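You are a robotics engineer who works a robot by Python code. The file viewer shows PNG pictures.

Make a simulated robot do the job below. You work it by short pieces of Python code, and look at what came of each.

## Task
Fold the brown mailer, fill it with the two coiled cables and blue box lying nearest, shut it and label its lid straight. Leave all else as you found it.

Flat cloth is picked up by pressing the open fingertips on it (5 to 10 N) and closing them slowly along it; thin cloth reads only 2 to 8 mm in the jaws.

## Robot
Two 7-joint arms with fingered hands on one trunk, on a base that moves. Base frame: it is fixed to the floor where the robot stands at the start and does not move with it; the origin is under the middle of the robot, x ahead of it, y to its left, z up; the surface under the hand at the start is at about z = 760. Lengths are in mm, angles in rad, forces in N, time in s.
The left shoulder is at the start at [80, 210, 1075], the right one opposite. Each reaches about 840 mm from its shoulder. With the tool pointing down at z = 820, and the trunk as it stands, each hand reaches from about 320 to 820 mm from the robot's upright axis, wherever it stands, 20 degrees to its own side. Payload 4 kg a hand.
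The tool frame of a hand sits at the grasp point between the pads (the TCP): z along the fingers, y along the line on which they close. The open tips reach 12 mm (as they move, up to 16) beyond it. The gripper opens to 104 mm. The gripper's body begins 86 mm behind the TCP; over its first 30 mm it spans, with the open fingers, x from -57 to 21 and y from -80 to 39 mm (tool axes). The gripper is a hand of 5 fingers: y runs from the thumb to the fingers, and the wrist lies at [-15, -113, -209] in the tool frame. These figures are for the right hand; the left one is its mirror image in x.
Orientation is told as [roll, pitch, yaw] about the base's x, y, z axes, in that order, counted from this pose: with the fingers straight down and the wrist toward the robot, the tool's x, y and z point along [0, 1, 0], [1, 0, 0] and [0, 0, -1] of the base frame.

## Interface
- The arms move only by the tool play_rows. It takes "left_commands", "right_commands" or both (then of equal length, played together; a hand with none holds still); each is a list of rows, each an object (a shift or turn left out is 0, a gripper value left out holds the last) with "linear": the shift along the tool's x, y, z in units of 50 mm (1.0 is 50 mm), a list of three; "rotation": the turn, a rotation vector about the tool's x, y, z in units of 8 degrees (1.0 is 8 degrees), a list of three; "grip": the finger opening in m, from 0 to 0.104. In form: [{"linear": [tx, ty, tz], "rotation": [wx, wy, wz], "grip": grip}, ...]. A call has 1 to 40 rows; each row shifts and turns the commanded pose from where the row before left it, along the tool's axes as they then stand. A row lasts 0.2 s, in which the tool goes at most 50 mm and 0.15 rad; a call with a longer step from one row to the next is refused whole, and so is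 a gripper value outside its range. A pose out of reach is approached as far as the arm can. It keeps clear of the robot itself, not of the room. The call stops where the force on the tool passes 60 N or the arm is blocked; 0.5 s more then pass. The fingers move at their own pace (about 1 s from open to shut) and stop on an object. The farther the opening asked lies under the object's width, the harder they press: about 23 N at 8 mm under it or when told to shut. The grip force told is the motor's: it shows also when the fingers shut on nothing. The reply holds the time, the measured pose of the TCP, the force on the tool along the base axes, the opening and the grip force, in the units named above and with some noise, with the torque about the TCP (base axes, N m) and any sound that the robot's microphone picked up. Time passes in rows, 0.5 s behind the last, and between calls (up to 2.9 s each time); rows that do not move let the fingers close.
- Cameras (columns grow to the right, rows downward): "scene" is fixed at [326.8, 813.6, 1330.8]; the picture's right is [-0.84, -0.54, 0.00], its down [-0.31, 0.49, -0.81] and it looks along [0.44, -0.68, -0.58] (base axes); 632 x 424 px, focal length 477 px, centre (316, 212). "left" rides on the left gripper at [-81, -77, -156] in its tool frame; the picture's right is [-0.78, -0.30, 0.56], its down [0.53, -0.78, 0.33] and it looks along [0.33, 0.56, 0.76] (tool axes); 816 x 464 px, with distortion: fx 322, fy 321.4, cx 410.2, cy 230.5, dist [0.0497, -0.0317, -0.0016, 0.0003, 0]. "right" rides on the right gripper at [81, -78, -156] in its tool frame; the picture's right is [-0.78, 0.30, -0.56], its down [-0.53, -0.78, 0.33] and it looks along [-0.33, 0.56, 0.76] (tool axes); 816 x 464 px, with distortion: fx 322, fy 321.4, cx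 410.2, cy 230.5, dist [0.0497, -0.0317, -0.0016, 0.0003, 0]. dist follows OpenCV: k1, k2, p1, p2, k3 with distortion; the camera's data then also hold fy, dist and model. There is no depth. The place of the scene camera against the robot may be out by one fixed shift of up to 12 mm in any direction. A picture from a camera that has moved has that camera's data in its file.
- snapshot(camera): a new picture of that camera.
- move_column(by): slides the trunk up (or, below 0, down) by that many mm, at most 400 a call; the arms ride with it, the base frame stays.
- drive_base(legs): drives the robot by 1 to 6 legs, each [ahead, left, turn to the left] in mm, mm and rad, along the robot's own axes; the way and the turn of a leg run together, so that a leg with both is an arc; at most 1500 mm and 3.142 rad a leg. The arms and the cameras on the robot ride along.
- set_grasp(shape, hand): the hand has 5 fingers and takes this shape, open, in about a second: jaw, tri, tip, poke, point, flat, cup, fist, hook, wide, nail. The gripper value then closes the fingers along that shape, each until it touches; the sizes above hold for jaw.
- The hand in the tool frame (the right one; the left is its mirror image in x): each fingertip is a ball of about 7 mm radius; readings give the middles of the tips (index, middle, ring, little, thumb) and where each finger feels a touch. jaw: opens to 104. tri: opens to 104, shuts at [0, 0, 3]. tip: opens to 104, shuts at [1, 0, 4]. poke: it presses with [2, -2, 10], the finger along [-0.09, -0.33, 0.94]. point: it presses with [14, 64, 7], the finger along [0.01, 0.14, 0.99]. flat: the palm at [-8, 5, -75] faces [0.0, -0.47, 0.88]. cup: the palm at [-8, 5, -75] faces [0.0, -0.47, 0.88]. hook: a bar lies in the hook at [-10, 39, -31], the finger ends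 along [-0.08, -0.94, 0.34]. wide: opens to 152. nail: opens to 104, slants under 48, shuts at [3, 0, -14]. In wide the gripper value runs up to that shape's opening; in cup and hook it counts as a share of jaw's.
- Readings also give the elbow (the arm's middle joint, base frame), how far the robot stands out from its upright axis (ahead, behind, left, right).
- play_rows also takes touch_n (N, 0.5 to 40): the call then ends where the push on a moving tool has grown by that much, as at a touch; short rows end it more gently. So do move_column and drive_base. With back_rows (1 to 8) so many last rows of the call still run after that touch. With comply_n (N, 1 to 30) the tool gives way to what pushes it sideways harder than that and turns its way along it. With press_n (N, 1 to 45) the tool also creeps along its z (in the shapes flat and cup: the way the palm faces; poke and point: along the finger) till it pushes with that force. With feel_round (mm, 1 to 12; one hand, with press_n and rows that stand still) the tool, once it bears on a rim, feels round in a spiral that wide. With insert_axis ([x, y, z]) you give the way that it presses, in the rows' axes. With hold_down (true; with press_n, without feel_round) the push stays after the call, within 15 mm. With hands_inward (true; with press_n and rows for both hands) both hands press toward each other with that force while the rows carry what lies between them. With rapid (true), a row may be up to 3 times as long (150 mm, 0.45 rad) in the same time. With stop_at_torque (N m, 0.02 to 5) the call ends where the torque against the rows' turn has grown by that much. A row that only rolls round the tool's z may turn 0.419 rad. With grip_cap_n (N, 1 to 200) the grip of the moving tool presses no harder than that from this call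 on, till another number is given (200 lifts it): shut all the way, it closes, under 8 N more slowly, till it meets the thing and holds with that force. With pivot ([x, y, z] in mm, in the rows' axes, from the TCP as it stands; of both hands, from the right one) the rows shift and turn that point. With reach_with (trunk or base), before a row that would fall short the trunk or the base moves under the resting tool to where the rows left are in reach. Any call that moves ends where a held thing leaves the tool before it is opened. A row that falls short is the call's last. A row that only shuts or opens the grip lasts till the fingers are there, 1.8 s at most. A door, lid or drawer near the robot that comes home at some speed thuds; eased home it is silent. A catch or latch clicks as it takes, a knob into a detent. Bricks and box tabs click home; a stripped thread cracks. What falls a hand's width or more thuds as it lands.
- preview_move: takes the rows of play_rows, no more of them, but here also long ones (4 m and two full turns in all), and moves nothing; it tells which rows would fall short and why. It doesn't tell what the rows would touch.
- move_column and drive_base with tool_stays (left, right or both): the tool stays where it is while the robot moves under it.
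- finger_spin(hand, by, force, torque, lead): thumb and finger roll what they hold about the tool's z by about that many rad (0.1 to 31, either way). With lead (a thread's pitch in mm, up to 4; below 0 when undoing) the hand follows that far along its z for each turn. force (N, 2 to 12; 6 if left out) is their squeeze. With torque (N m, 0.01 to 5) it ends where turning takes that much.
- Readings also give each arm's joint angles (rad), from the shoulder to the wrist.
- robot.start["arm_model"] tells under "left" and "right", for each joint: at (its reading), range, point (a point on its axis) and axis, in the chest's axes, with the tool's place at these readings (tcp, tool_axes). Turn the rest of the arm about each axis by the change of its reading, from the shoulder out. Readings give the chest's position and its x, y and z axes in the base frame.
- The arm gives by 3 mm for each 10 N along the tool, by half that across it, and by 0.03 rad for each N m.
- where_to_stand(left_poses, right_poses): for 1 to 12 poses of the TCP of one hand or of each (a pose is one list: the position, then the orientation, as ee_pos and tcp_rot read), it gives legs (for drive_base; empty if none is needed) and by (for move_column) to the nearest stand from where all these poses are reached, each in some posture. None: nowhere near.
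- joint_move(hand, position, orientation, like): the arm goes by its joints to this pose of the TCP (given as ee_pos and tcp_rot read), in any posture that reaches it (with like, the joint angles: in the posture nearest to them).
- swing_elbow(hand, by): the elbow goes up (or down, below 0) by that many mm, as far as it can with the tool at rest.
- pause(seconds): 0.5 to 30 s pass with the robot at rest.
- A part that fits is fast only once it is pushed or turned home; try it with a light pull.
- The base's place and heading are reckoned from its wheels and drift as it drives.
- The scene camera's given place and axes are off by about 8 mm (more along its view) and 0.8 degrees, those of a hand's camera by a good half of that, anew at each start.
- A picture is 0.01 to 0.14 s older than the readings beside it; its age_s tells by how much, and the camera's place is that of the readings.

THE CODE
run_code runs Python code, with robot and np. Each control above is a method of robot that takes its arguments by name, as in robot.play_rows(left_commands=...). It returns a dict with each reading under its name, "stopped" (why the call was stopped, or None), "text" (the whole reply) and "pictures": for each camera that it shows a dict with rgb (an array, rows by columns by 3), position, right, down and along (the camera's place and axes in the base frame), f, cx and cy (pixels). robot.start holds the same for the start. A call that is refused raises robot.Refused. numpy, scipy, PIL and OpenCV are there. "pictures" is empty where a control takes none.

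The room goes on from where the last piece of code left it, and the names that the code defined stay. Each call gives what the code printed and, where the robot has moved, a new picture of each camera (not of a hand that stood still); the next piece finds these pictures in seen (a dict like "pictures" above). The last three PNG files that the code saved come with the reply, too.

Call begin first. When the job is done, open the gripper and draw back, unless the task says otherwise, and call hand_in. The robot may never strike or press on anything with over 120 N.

Request:
begin()

```text
The code runs in /workdir/runs/start0.
clock: 0.0
left_ee_pos: [445.3, 337.2, 953.3]
left_tcp_rot: [-0.003, 0.003, 0.0]
left_force: [0.9, -0.8, 0.3]
left_ft_torque: [0.0, 0.01, 0.05]
left_grip_width: 103.6
left_grip_force: 0.1
left_shape: jaw
left_fingertips: [[-6.5, 58.2, 3.4], [11.0, 58.9, 3.6], [28.2, 59.5, 0.0], [42.7, 57.0, -19.4], [0.7, -58.3, 1.3]]
left_joint angles: [0.967, 0.986, -0.524, 1.962, 0.833, -2.014, 0.178]
left_elbow: [210.1, 410.5, 892.0]
right_ee_pos: [492.0, -23.7, 947.8]
right_tcp_rot: [-0.001, 0.001, 0.0]
right_force: [0.0, 0.8, -0.5]
right_ft_torque: [0.03, -0.03, 0.0]
right_grip_width: 103.6
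right_grip_force: 0.1
right_shape: jaw
right_fingertips: [[6.2, 57.6, 2.2], [-11.1, 58.5, 4.1], [-27.8, 58.4, 0.4], [-42.9, 57.1, -18.6], [0.3, -59.0, 2.2]]
right_joint angles: [-0.742, 0.953, 0.283, 1.761, -0.583, -1.997, 0.068]
right_elbow: [247.7, -47.1, 886.5]
trunk travel left (down, up): [-450.0, 390.0]
robot x, y, heading: [0.4, 0.6, -0.008]
stands out: [569.0, 270.0, 484.0, 300.0]
chest position: [2.8, 2.2, 1073.0]
chest axes: [[1.0, 0.0, -0.0024], [0.0, 1.0, -0.0014], [0.0024, 0.0014, 1.0]]
at 0 s; pictures: scene, right, left
```

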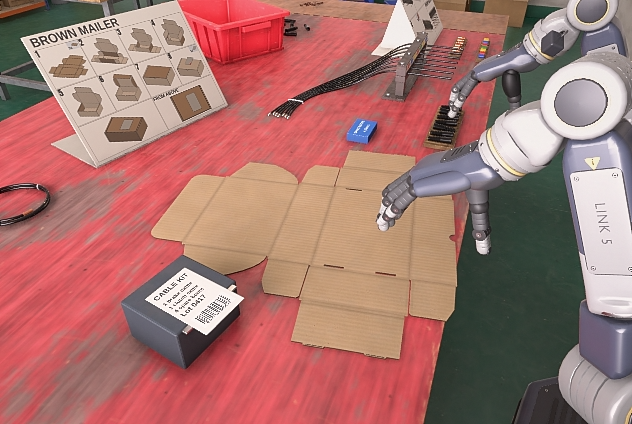

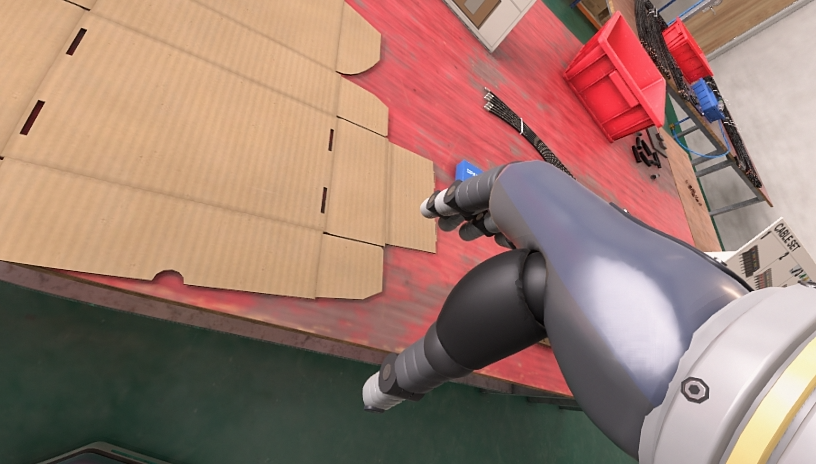

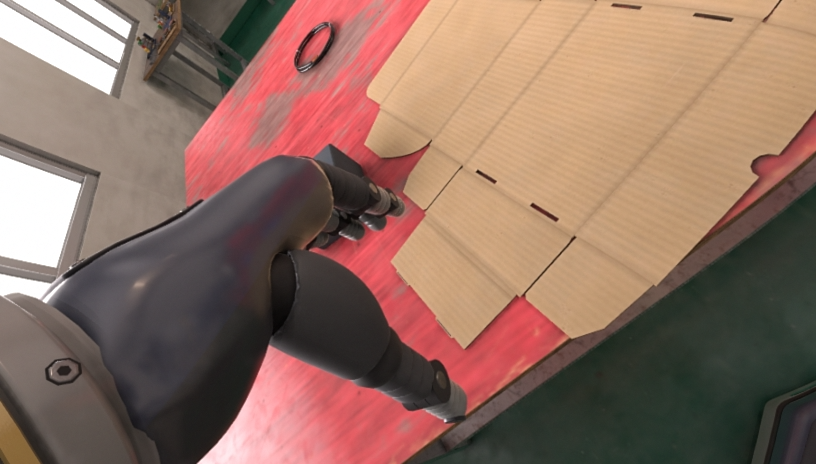

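```python
from PIL import Image
import cv2, json
print(robot.start.keys())
P=robot.start['pictures']
for k,v in P.items():
    print(k,{a:b for a,b in v.items() if a!='rgb'})
im=Image.fromarray(P['scene']['rgb'])
im.crop((20,0,240,175)).resize((1320,1050),Image.LANCZOS).save('a.png')
im.resize((1580,1060),Image.LANCZOS).save('b.png')
print(robot.start['arm_model'])
```

```text
dict_keys(['stopped', 'text', 'clock', 'left_ee_pos', 'left_tcp_rot', 'left_force', 'left_ft_torque', 'left_grip_width', 'left_grip_force', 'left_shape', 'left_fingertips', 'left_joint angles', 'left_elbow', 'right_ee_pos', 'right_tcp_rot', 'right_force', 'right_ft_torque', 'right_grip_width', 'right_grip_force', 'right_shape', 'right_fingertips', 'right_joint angles', 'right_elbow', 'trunk travel left (down, up)', 'robot x, y, heading', 'stands out', 'chest position', 'chest axes', 'pictures', 'arm_model'])
scene {'position': array([ 326.8,  813.6, 1330.8]), 'right': array([-0.8436, -0.5369,  0.    ]), 'down': array([-0.314 ,  0.4934, -0.8111]), 'along': array([ 0.4355, -0.6843, -0.5849]), 'f': 477.0, 'cx': 316.0, 'cy': 212.0, 'age_s': 0.115}
right {'position': array([ 416.4,   55.9, 1103.3]), 'right': array([ 0.2962, -0.7764,  0.5563]), 'down': array([-0.7772, -0.5345, -0.3322]), 'along': array([ 0.5552, -0.3339, -0.7617]), 'f': 322.0, 'cx': 410.2, 'cy': 230.5, 'fy': 321.4, 'dist': array([ 0.0497, -0.0317, -0.0016,  0.0003,  0.    ]), 'model': 'radial', 'age_s': 0.029}
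left {'position': array([ 369. ,  258.5, 1107.9]), 'right': array([-0.2977, -0.7768, -0.5549]), 'down': array([-0.7772,  0.5348, -0.3317]), 'along': array([ 0.5545,  0.3326, -0.7629]), 'f': 322.0, 'cx': 410.2, 'cy': 230.5, 'fy': 321.4, 'dist': array([ 0.0497, -0.0317, -0.0016,  0.0003,  0.    ]), 'model': 'radial', 'age_s': 0.04}
{'left': {'at': [0.96709, 0.98559, -0.52447, 1.96105, 0.83182, -2.01359, 0.17802], 'range': [[-1.8675, 1.8675], [-1.15192, 2.16421], [-2.56563, 2.56563], [0.03491, 2.56563], [-2.86234, 2.86234], [-2.00713, 2.00713], [-3.00197, 3.00197]], 'point': [[77.2, 208.4, 70.6], [77.4, 208.5, 0.6], [120.1, 270.4, -48.9], [206.1, 412.5, -179.0], [235.4, 383.5, -90.0], [327.2, 350.6, 89.2], [369.5, 350.7, 33.4]], 'axis': [[-0.0024, -0.0014, 1.0], [0.8233, -0.5677, 0.0012], [-0.4745, -0.6871, 0.5502], [0.5566, -0.7185, -0.4171], [-0.4501, 0.1611, -0.8783], [-0.1411, -0.9841, -0.1082], [-0.6039, -0.001, 0.7971]], 'slides': [False, False, False, False, False, False, False], 'tcp': [441.2, 335.9, -119.8], 'tool_axes': [[0.0, 1.0, 0.0013], [1.0, 0.0, 0.0026], [0.0026, 0.0013, -1.0]]}, 'right': {'at': [-0.74089, 0.95295, 0.28344, 1.76051, -0.58207, -1.99753, 0.06842], 'range': [[-1.8675, 1.8675], [-1.15192, 2.16421], [-2.56563, 2.56563], [0.03491, 2.56563], [-2.86234, 2.86234], [-2.00713, 2.00713], [-3.00197, 3.00197]], 'point': [[77.2, -211.6, 70.0], [77.4, -211.5, 0.0], [131.7, -161.9, -51.9], [246.3, -49.5, -188.8], [277.6, -55.1, -96.1], [374.1, -42.7, 83.3], [416.4, -42.6, 27.5]], 'axis': [[0.0024, 0.0014, -1.0], [0.675, -0.7378, 0.0006], [0.6028, 0.551, -0.5771], [0.529, -0.8174, -0.2278], [0.4729, 0.061, 0.879], [0.0545, -0.9977, 0.04], [0.6049, 0.0011, -0.7963]], 'slides': [False, False, False, False, False, False, False], 'tcp': [488.4, -27.4, -125.5], 'tool_axes':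 [[0.0, 1.0, 0.0014], [1.0, -0.0001, 0.0039], [0.0039, 0.0014, -1.0]]}}
at 0 s; pictures: a.png, b.png
```

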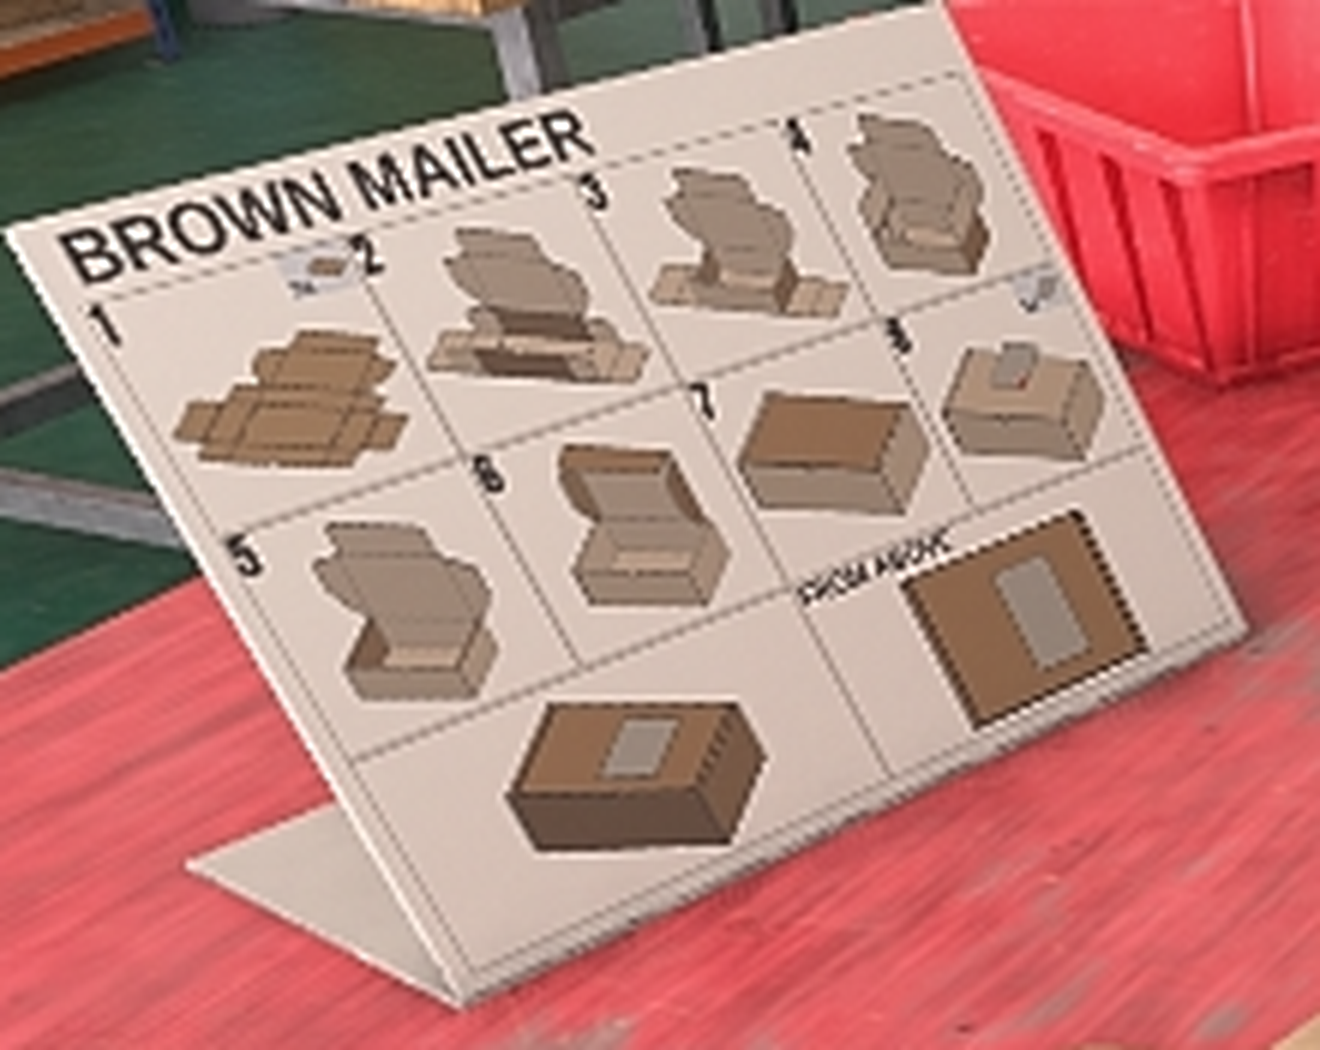

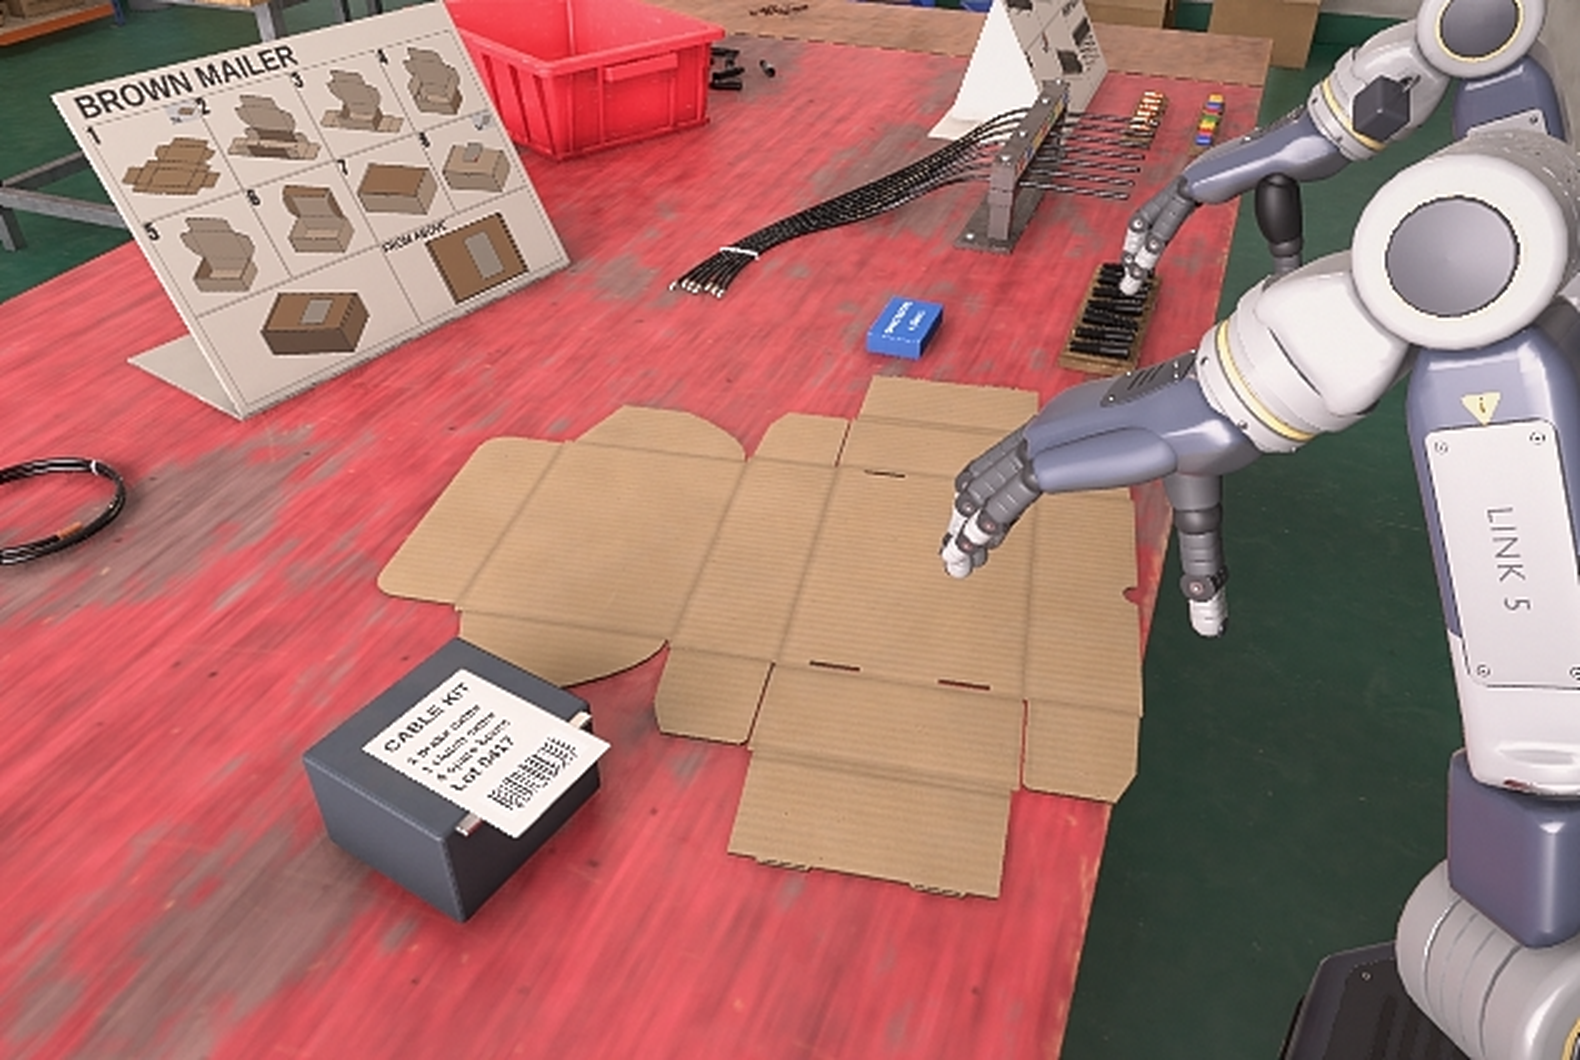

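```python
from scipy.spatial.transform import Rotation as Rot
from PIL import ImageDraw
def proj(cam,X):
    X=np.asarray(X,float); d=X-cam['position']
    x=d@cam['right']; y=d@cam['down']; z=d@cam['along']
    z=np.where(z<1,1e-3,z)
    x=x/z;y=y/z
    if 'dist' in cam:
        k1,k2,p1,p2,k3=cam['dist']; r2=x*x+y*y
        r2c=np.minimum(r2,2.6)
        f=1+k1*r2c+k2*r2c*r2c
        xd=x*f+2*p1*x*y+p2*(r2+2*x*x); yd=y*f+p1*(r2+2*y*y)+2*p2*x*y
        x,y=xd,yd
    return np.stack([cam['cx']+cam['f']*x, cam['cy']+cam.get('fy',cam['f'])*y],-1)
def ray(cam,u,v):
    x=(u-cam['cx'])/cam['f']; y=(v-cam['cy'])/cam.get('fy',cam['f'])
    if 'dist' in cam:
        k1,k2,p1,p2,k3=cam['dist']; xd,yd=x,y
        for i in range(30):
            r2=x*x+y*y; f=1+k1*r2+k2*r2*r2
            x=(xd-(2*p1*x*y+p2*(r2+2*x*x)))/f; y=(yd-(p1*(r2+2*y*y)+2*p2*x*y))/f
    d=cam['right']*x+cam['down']*y+cam['along']
    return d/np.linalg.norm(d)
def hit(cam,u,v,z=760):
    d=ray(cam,u,v); t=(z-cam['position'][2])/d[2]
    return cam['position']+t*d
def tri(obs):
    A=np.zeros((3,3));b=np.zeros(3)
    for cam,u,v in obs:
        d=ray(cam,u,v); M=np.eye(3)-np.outer(d,d); A+=M; b+=M@cam['position']
    X=np.linalg.solve(A,b)
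    return X,[float(np.linalg.norm(np.cross(X-c['position'],ray(c,u,v)))) for c,u,v in obs]
def ortho(cam,xr,yr,z=760,s=1.5,grid=50,fn=None):
    # up = +x, left = +y
    xs=np.arange(xr[1],xr[0],-1/s); ys=np.arange(yr[1],yr[0],-1/s)
    X,Y=np.meshgrid(xs,ys,indexing='ij')
    uv=proj(cam,np.stack([X,Y,np.full_like(X,z)],-1)).astype(np.float32)
    im=cv2.remap(np.ascontiguousarray(cam['rgb']),uv[...,0],uv[...,1],cv2.INTER_CUBIC)
    im=Image.fromarray(im); 
    if grid:
        d=ImageDraw.Draw(im,'RGBA')
        for x in np.arange(np.ceil(xr[0]/grid)*grid,xr[1],grid):
            r=(xr[1]-x)*s; d.line([(0,r),(im.size[0],r)],fill=(0,255,255,70)); d.text((2,r-11),str(int(x)),fill=(255,255,0,255))
        for y in np.arange(np.ceil(yr[0]/grid)*grid,yr[1],grid):
            c=(yr[1]-y)*s; d.line([(c,0),(c,im.size[1])],fill=(0,255,255,70)); d.text((c+2,2),str(int(y)),fill=(255,255,0,255))
    if fn: im.save(fn)
    return im
def crop(cam,box,k,fn):
    im=Image.fromarray(cam['rgb']).crop(box); im=im.resize((int(im.size[0]*k),int(im.size[1]*k)),Image.BICUBIC); im.save(fn)
ortho(P['scene'],(300,1200),(-400,700),fn='a.png',s=1.2)
ortho(P['right'],(350,1000),(-250,500),fn='b.png')
ortho(P['left'],(350,1000),(-250,500),fn='c.png')
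```

```text
at 0 s; pictures: a.png, b.png, c.png
```

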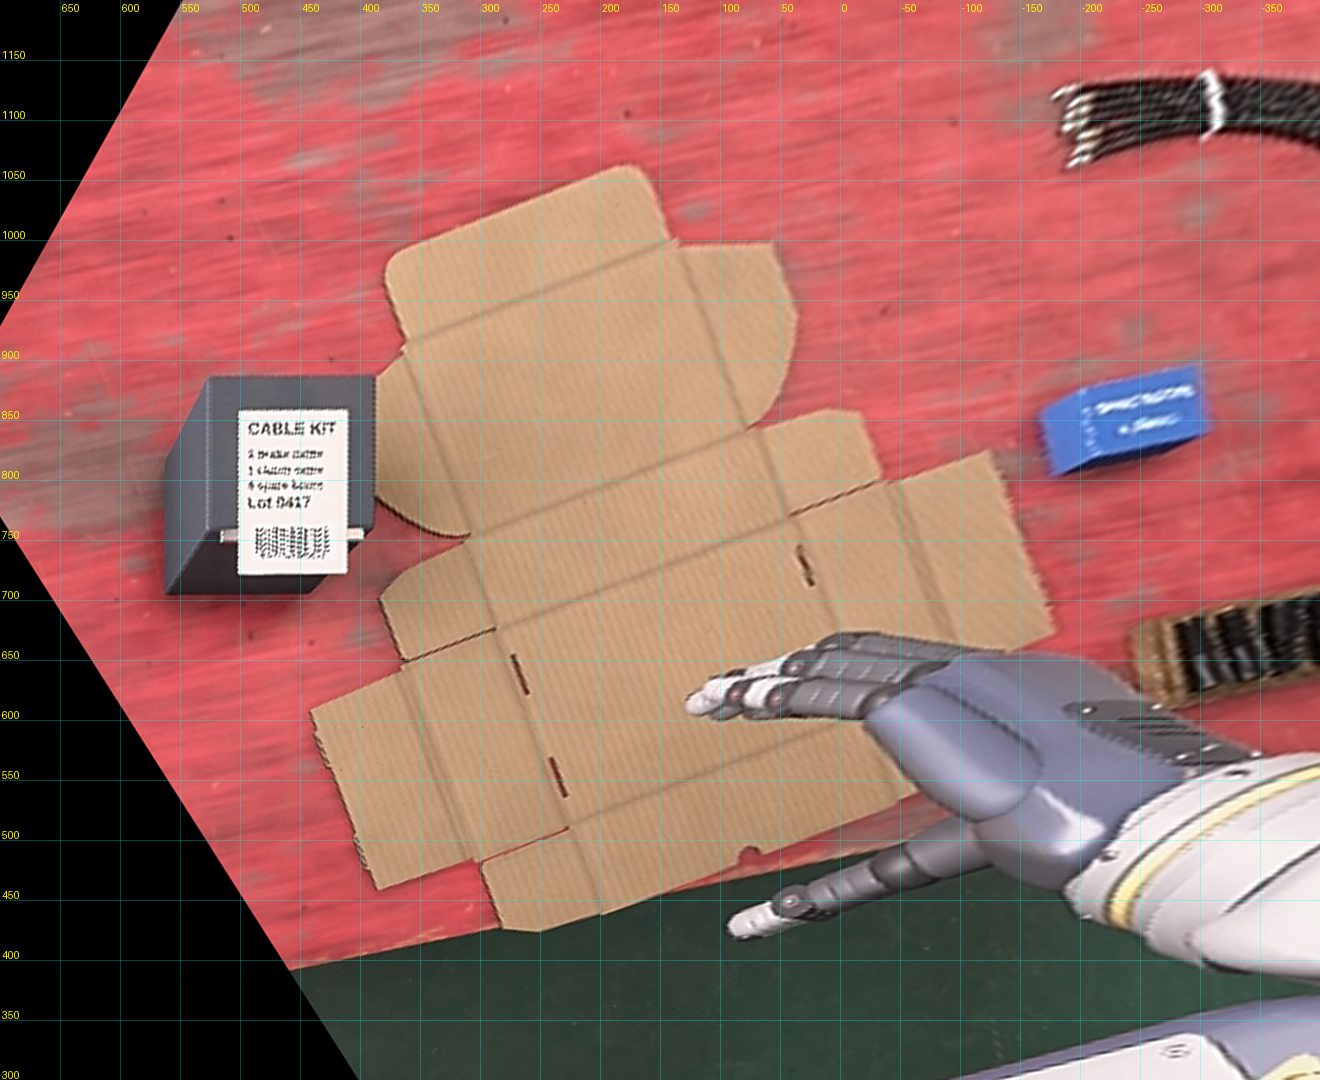

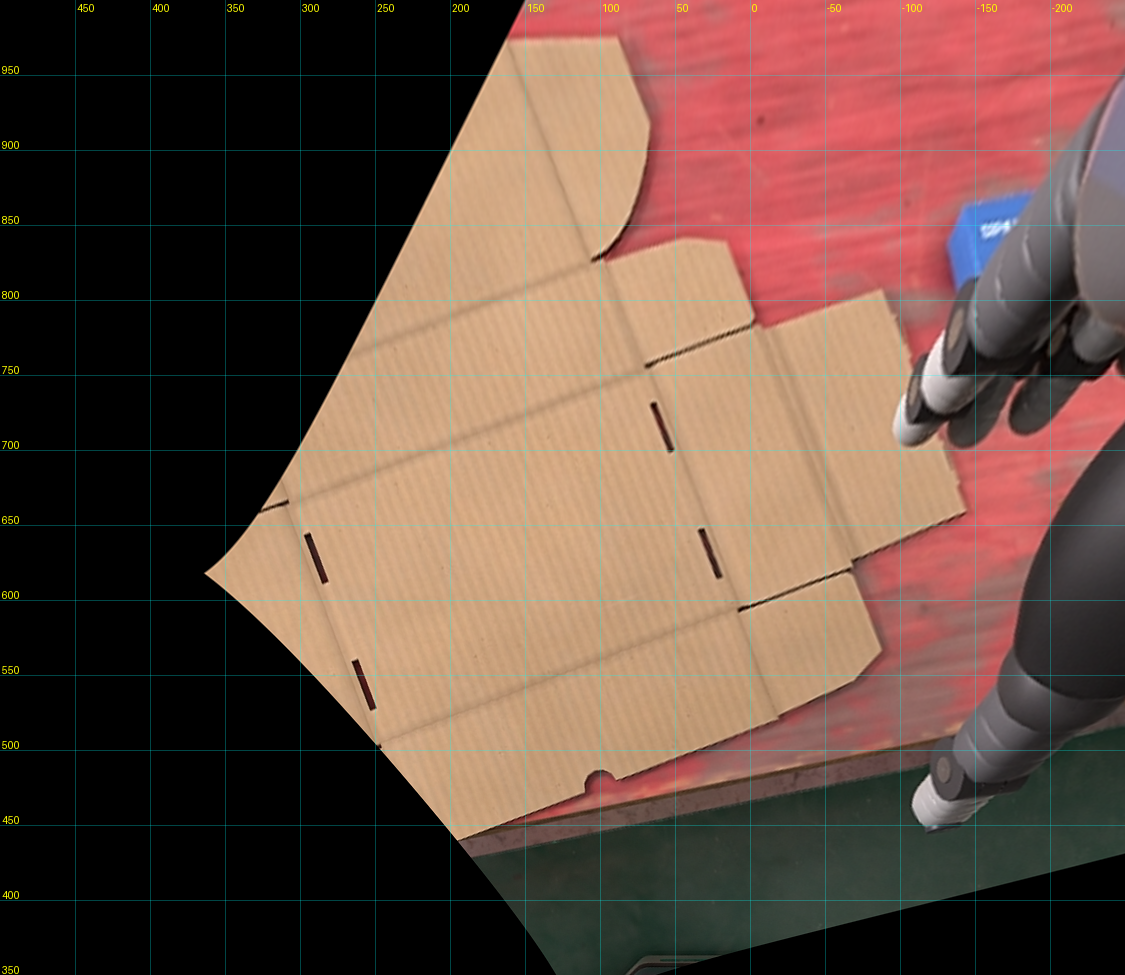

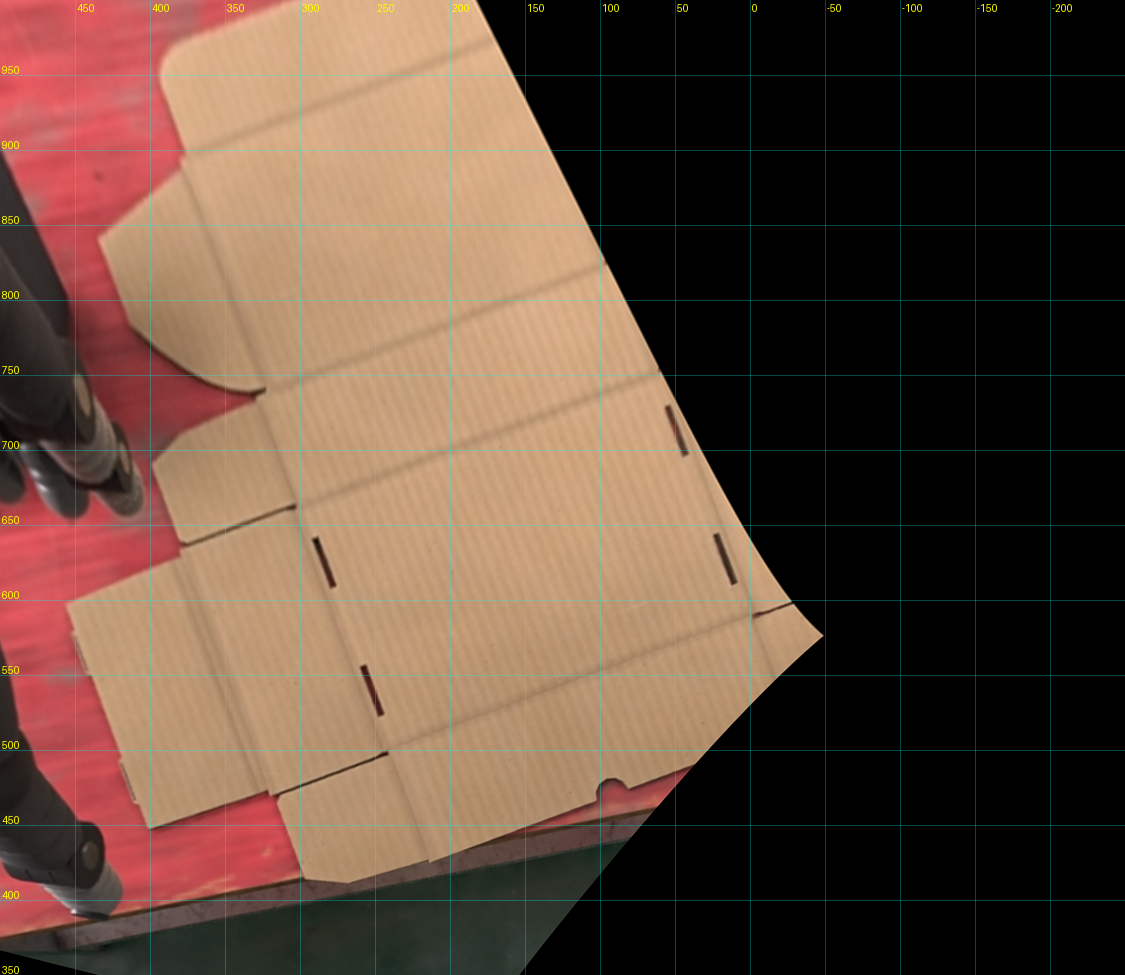

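```python
R0=np.array([[0,1,0],[1,0,0],[0,0,-1.]]).T
def RR(roll=0,pitch=0,yaw=0,deg=True):
    return Rot.from_euler('xyz',[roll,pitch,yaw],degrees=deg).as_matrix()@R0
def rpy(R): return Rot.from_matrix(R@R0.T).as_euler('xyz')
S=dict(robot.start)
def upd(r):
    global S
    S.update({k:v for k,v in r.items() if k!='pictures'}); return r
def pose(h): return np.array(S[h+'_ee_pos'],float), RR(*S[h+'_tcp_rot'],deg=False)
def mkrows(p0,Ra,wps,step=40,rstep=0.13,n=None):
    rows=[];p=np.array(p0,float);R=Ra.copy()
    for i,w in enumerate(wps):
        p1=np.array(w[0],float); R1=R if (len(w)<2 or w[1] is None) else w[1]
        g=w[2] if len(w)>2 else None
        rv=Rot.from_matrix(R.T@R1).as_rotvec()
        k=max(1,int(np.ceil(max(np.linalg.norm(p1-p)/step,np.linalg.norm(rv)/rstep)-1e-9))) if n is None else n[i]
        dp=(p1-p)/k
        for j in range(k):
            row={'linear':list(R.T@dp/50),'rotation':list(rv/k/np.radians(8))}
            if g is not None: row['grip']=g/1000
            rows.append(row); R=R@Rot.from_rotvec(rv/k).as_matrix()
        p=p1
    return rows
def brief(r,hs=('left','right')):
    for h in hs:
        print(h[0].upper(),'p',r[h+'_ee_pos'],'rpy',np.round(np.degrees(r[h+'_tcp_rot']),1),'F',r[h+'_force'],'g',r[h+'_grip_width'],r[h+'_grip_force'])
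    if r.get('stopped'): print('STOPPED:',r['stopped'])
    for l in r['text'].split('\n'):
        if any(w in l.lower() for w in ('sound','click','thud','short','touch','heard')): print('  >',l)
def go(h,wps,step=40,rstep=0.13,quiet=False,**kw):
    p,R=pose(h); rows=mkrows(p,R,wps,step,rstep)
    for i in range(0,len(rows),40):
        r=upd(robot.play_rows(**{h+'_commands':rows[i:i+40]},**kw))
        if r['stopped']: break
    if not quiet: brief(r,(h,))
    return r
def prev(h,wps):
    p,R=pose(h); rows=mkrows(p,R,wps)
    r=robot.preview_move(**{h+'_commands':rows}); print(r['text']); return r
r=prev('left',[([500,337,1100],RR(0,-35,0))])
r=prev('right',[([520,-150,1100],RR(0,-35,0))])
```

```text
every row is in reach
left fingertips at the last pose, as now bent (base frame): [[549.0, 331.0, 1131.0], [550.0, 348.0, 1130.0], [548.0, 365.0, 1134.0], [535.0, 380.0, 1148.0], [452.0, 337.0, 1064.0]]
every row is in reach
right fingertips at the last pose, as now bent (base frame): [[569.0, -146.0, 1131.0], [570.0, -163.0, 1130.0], [568.0, -180.0, 1134.0], [555.0, -195.0, 1148.0], [473.0, -152.0, 1064.0]]
at 0 s; pictures: scene
```

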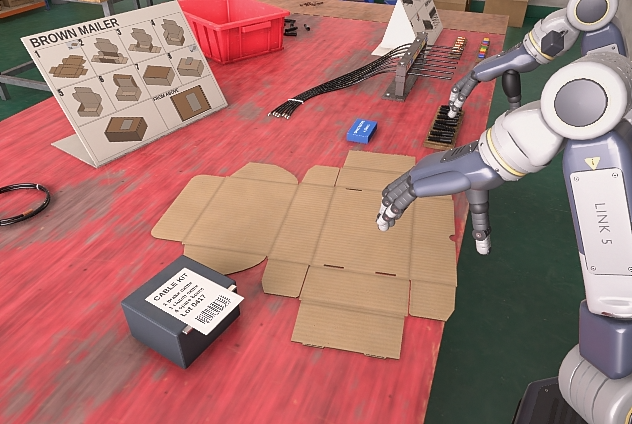

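```python
r=go('left',[([520,380,1120],RR(0,-25,20))])
r=go('right',[([540,-150,1120],RR(0,-25,0))])
print(r['text'])
```

```text
L p [517.3, 378.5, 1118.8] rpy [ -0.2 -25.   20.2] F [-0.1, -0.2, -0.2] g 103.6 0.0
R p [540.4, -150.3, 1119.7] rpy [ -0.2 -25.3   0. ] F [0.4, 0.7, 0.1] g 103.6 0.0
clock: 4.0
left_ee_pos: [517.2, 378.6, 1119.0]
left_tcp_rot: [-0.003, -0.436, 0.352]
left_force: [-0.3, 0.0, 0.4]
left_ft_torque: [-0.01, -0.02, 0.01]
left_grip_width: 103.6
left_grip_force: 0.1
left_shape: jaw
left_fingertips: [[-6.5, 58.2, 3.4], [11.0, 58.9, 3.6], [28.2, 59.5, 0.0], [42.7, 57.0, -19.4], [0.7, -58.3, 1.3]]
left_joint angles: [1.054, 1.471, -0.649, 1.827, 0.784, -1.724, 0.602]
left_elbow: [214.5, 473.2, 1025.7]
right_ee_pos: [540.4, -150.3, 1119.7]
right_tcp_rot: [-0.003, -0.441, 0.0]
right_force: [0.4, 0.7, 0.1]
right_ft_torque: [-0.02, -0.02, -0.01]
right_grip_width: 103.6
right_grip_force: 0.0
right_shape: jaw
right_fingertips: [[6.2, 57.6, 2.2], [-11.1, 58.5, 4.1], [-27.8, 58.4, 0.4], [-42.9, 57.1, -18.6], [0.3, -59.0, 2.2]]
right_joint angles: [-0.7, 1.41, 0.555, 1.854, -0.752, -1.775, -0.513]
right_elbow: [297.9, -11.3, 1009.2]
right joints allow a turn about the tool's z of: [1.92, -0.873]
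trunk travel left (down, up): [-450.0, 390.0]
robot x, y, heading: [0.4, 0.6, -0.008]
stands out: [605.0, 270.0, 550.0, 299.0]
chest position: [2.7, 1.7, 1072.8]
chest axes: [[1.0, 0.0, -0.0025], [0.0, 1.0, -0.0015], [0.0025, 0.0015, 1.0]]
at 4 s; pictures: scene, right, left
```

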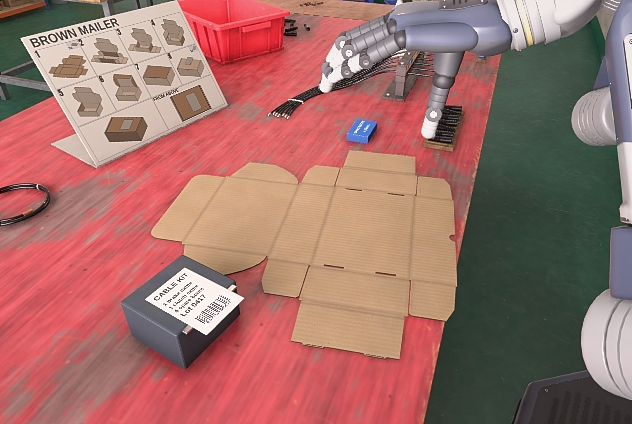

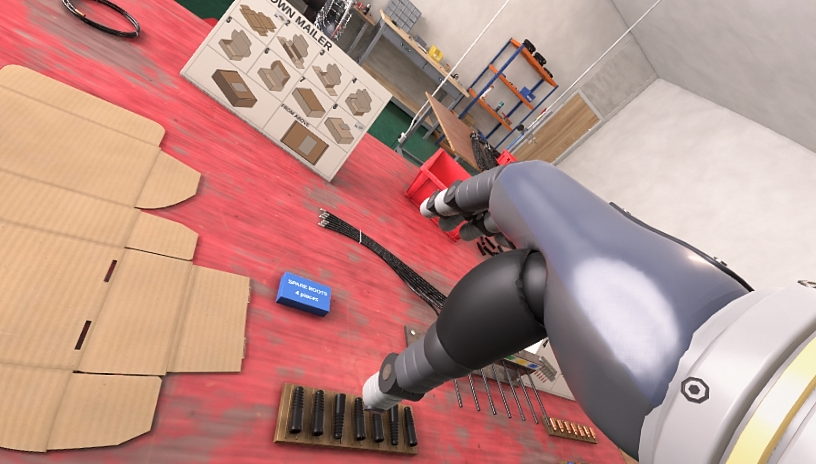

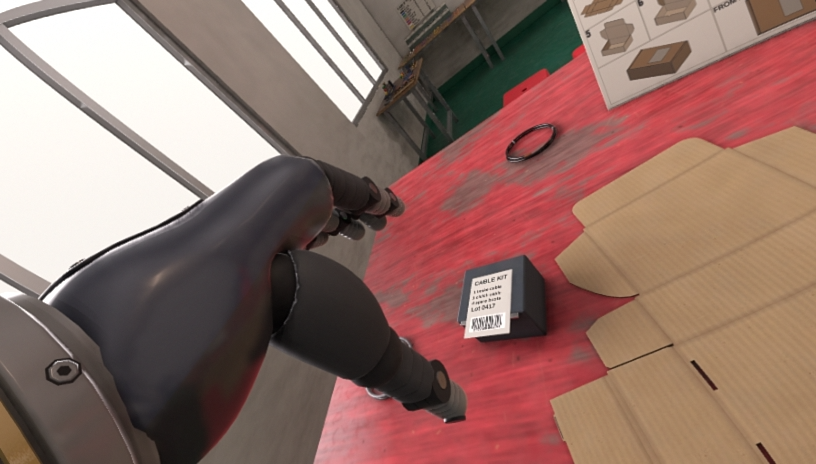

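```python
V={}
V['s0']=seen['scene']; V['r1']=seen['right']; V['l1']=seen['left']
r=go('left',[([430,560,1120],RR(0,-15,65))])
r=robot.snapshot(camera='left'); V['l2']=r['pictures']['left']
ortho(V['l2'],(200,1400),(200,1300),fn='a.png',s=0.9)
crop(V['r1'],(170,0,400,190),5,'b.png')
```

```text
L p [433.2, 560.8, 1121.3] rpy [  0.1 -15.2  65.1] F [0.1, -0.1, -0.4] g 103.6 0.1
at 6 s; pictures: scene, left, a.png, b.png
```

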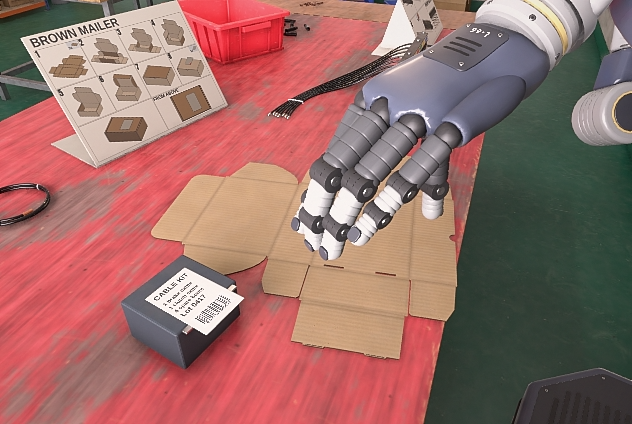

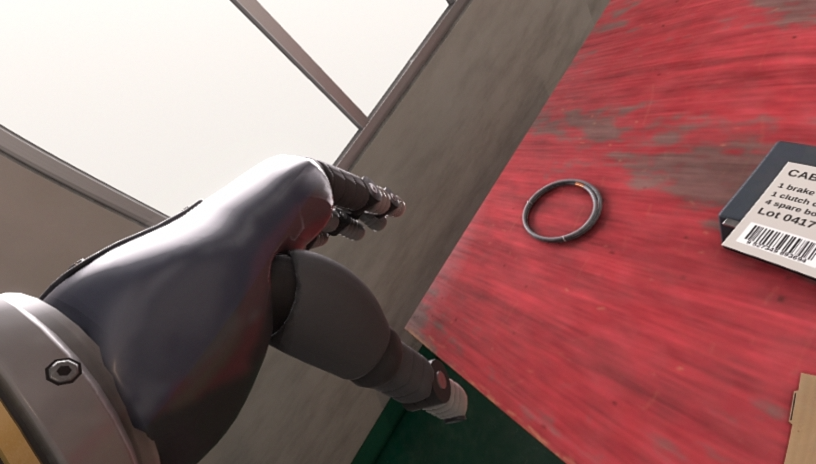

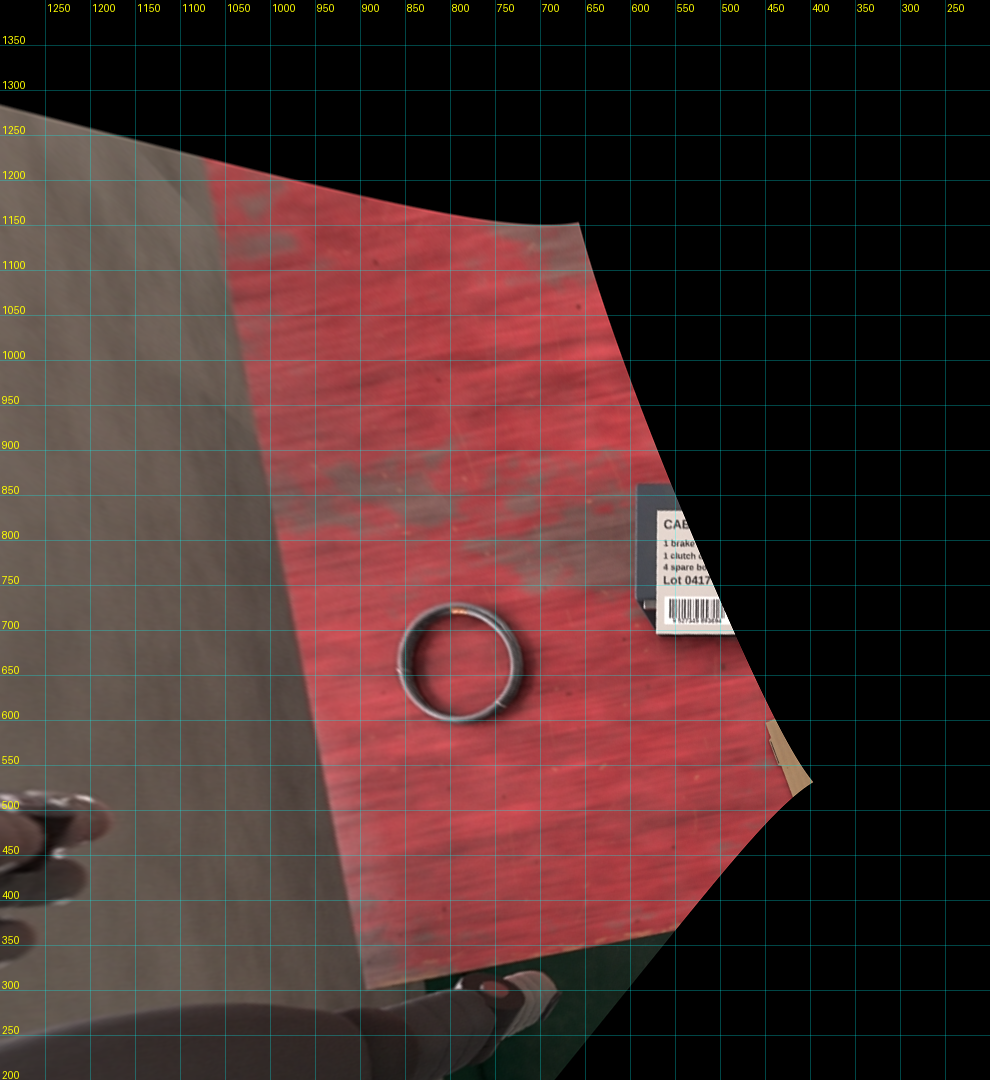

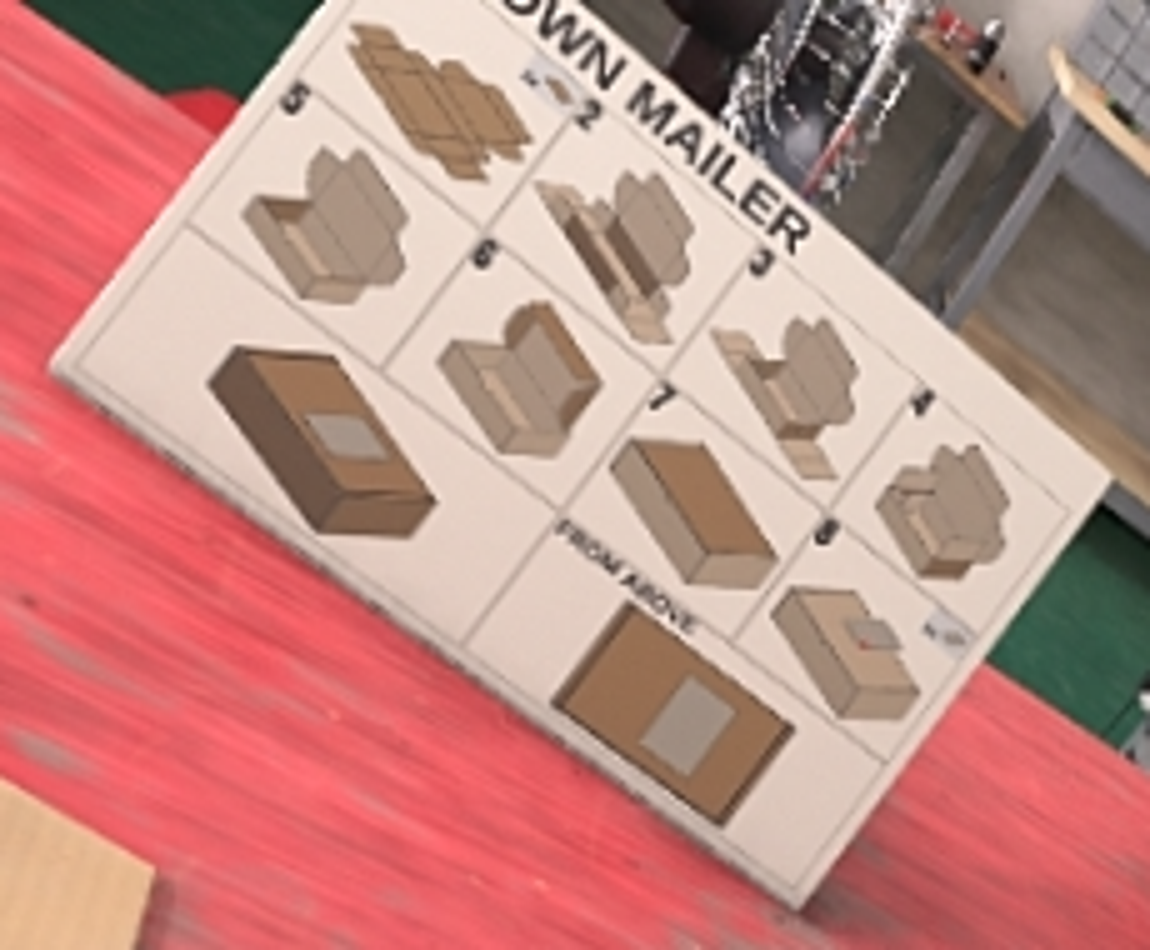

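```python
print('black coil',hit(V['l1'],531,143),hit(V['r1'],103,12),hit(V['s0'],10,204))
print('board feet',hit(V['s0'],97,167),hit(V['s0'],228,105),hit(V['r1'],180,73),hit(V['r1'],331,182))
src=np.float32([[21,38],[177,0],[228,105],[97,167]])
dst=np.float32([[0,0],[1260,0],[1260,891],[0,891]])
H=cv2.getPerspectiveTransform(src,dst)
Image.fromarray(cv2.warpPerspective(np.ascontiguousarray(V['s0']['rgb']),H,(1260,891),flags=cv2.INTER_CUBIC)).save('a.png')
ortho(V['l1'],(300,1800),(-100,1200),fn='b.png',s=0.7,grid=100)
ortho(V['r1'],(300,1800),(-900,800),fn='c.png',s=0.7,grid=100)
```

```text
black coil [1264.68780383  470.86294473  760.        ] [1289.43498557  497.28240152  760.        ] [1307.88997217  465.75401898  760.        ]
board feet [1283.89764179  269.78625654  760.        ] [1263.93521926 -172.20640696  760.        ] [1259.73525915  298.42249115  760.        ] [1237.84901609 -130.02345037  760.        ]
at 6 s; pictures: a.png, b.png, c.png
```

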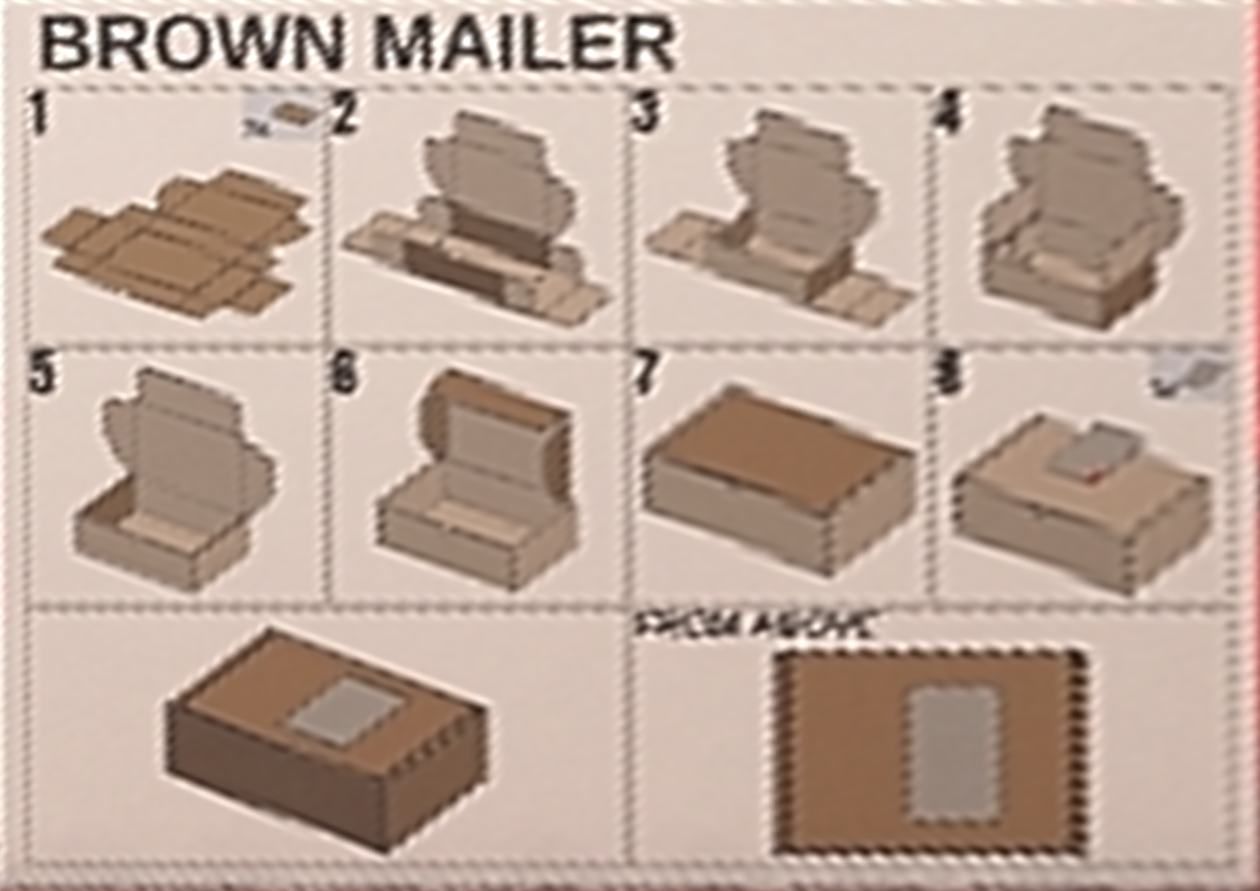

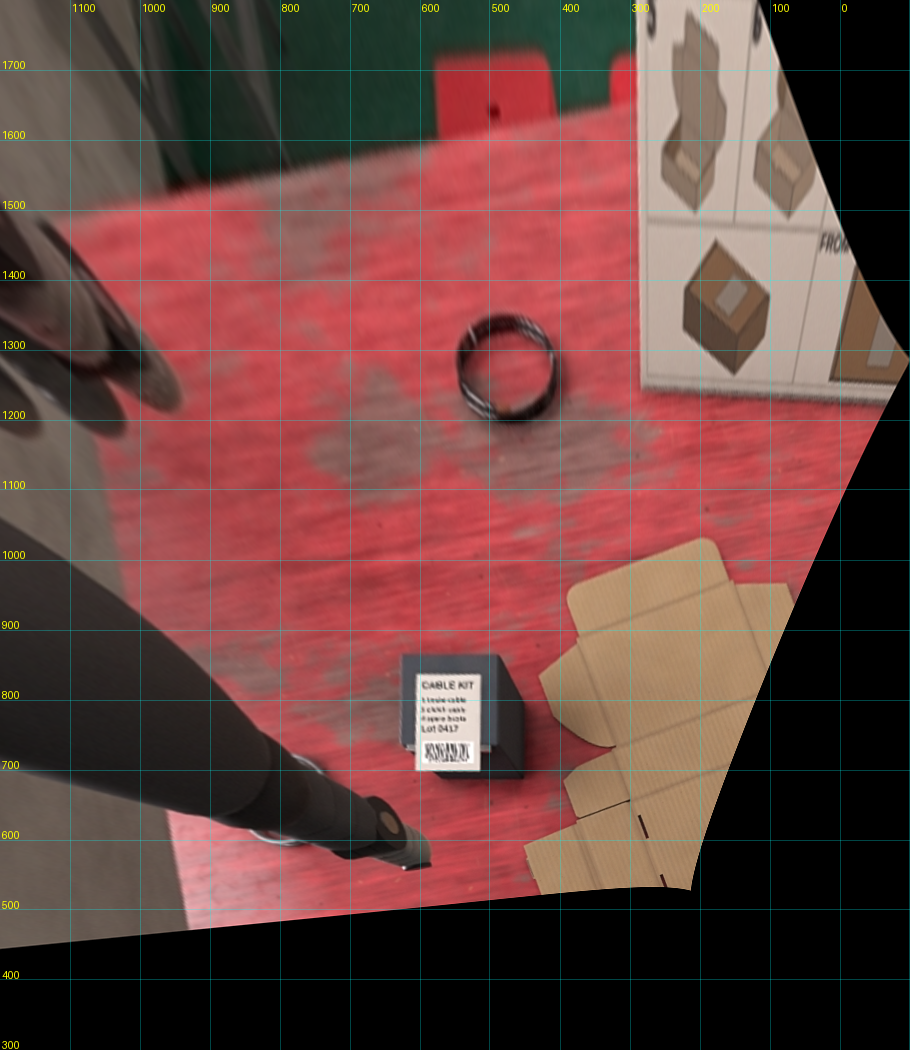

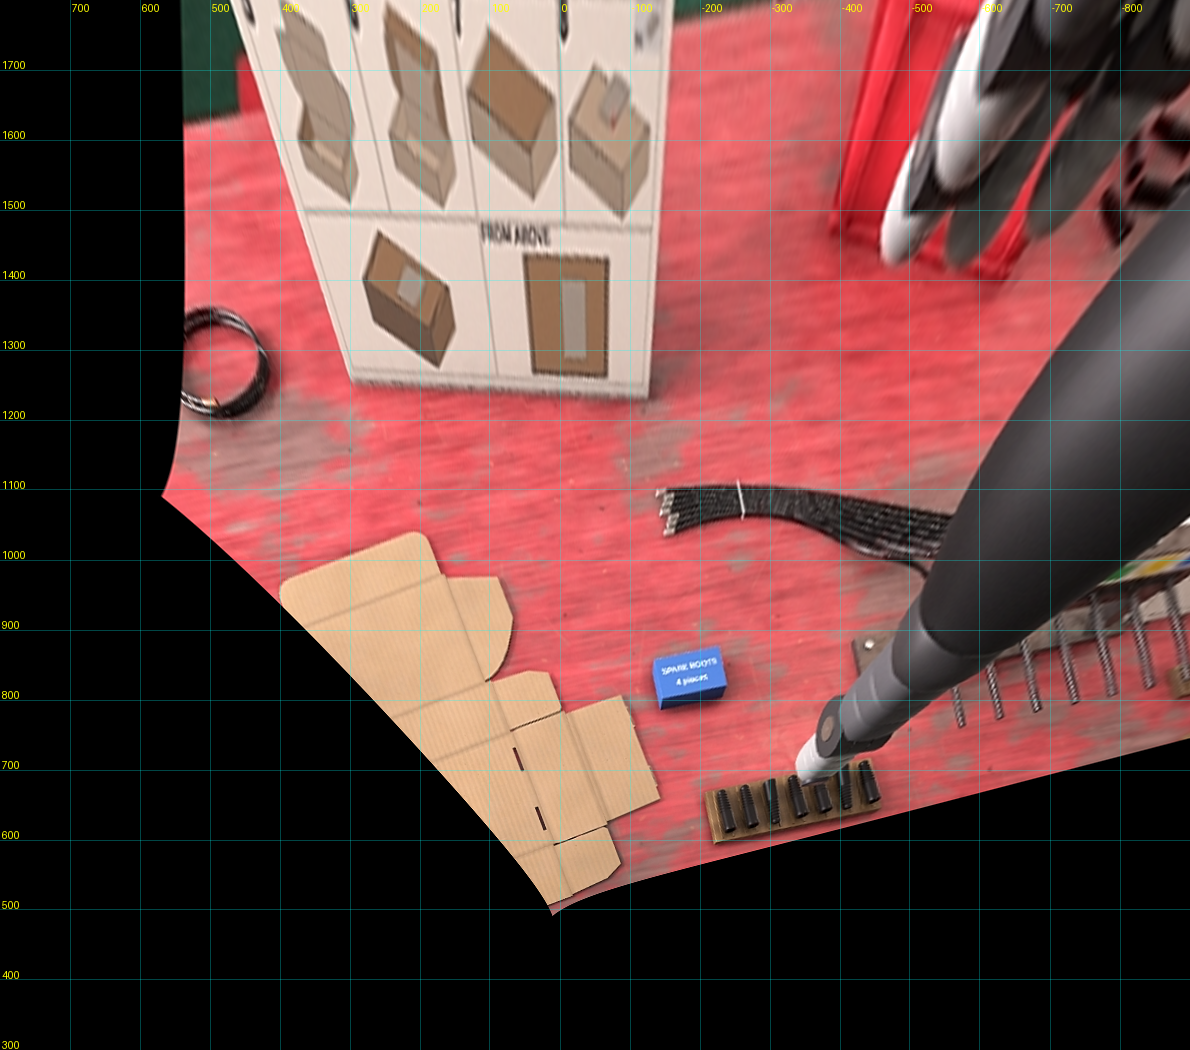

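```python
V['l0']=P['left'];V['r0']=P['right'];V['s00']=P['scene']
for z in (200,300,400,500):
    print(z,hit(P['left'],765,405,z).round(),hit(P['right'],100,443,z).round(),hit(V['s0'],528,383,z).round(),hit(V['s0'],600,368,z).round())
crop(P['left'],(340,60,660,360),4,'a.png')
crop(P['right'],(250,0,500,320),4,'b.png')
crop(V['s0'],(140,140,470,370),4.5,'c.png')
```

```text
200 [255. 124. 200.] [273.  90. 200.] [ 260. -150.  200.] [ 101. -307.  200.]
300 [267. 139. 300.] [289.  86. 300.] [266. -65. 300.] [ 121. -208.  300.]
400 [280. 154. 400.] [305.  82. 400.] [272.  21. 400.] [ 141. -109.  400.]
500 [292. 168. 500.] [320.  79. 500.] [277. 106. 500.] [161. -10. 500.]
at 6 s; pictures: a.png, b.png, c.png
```

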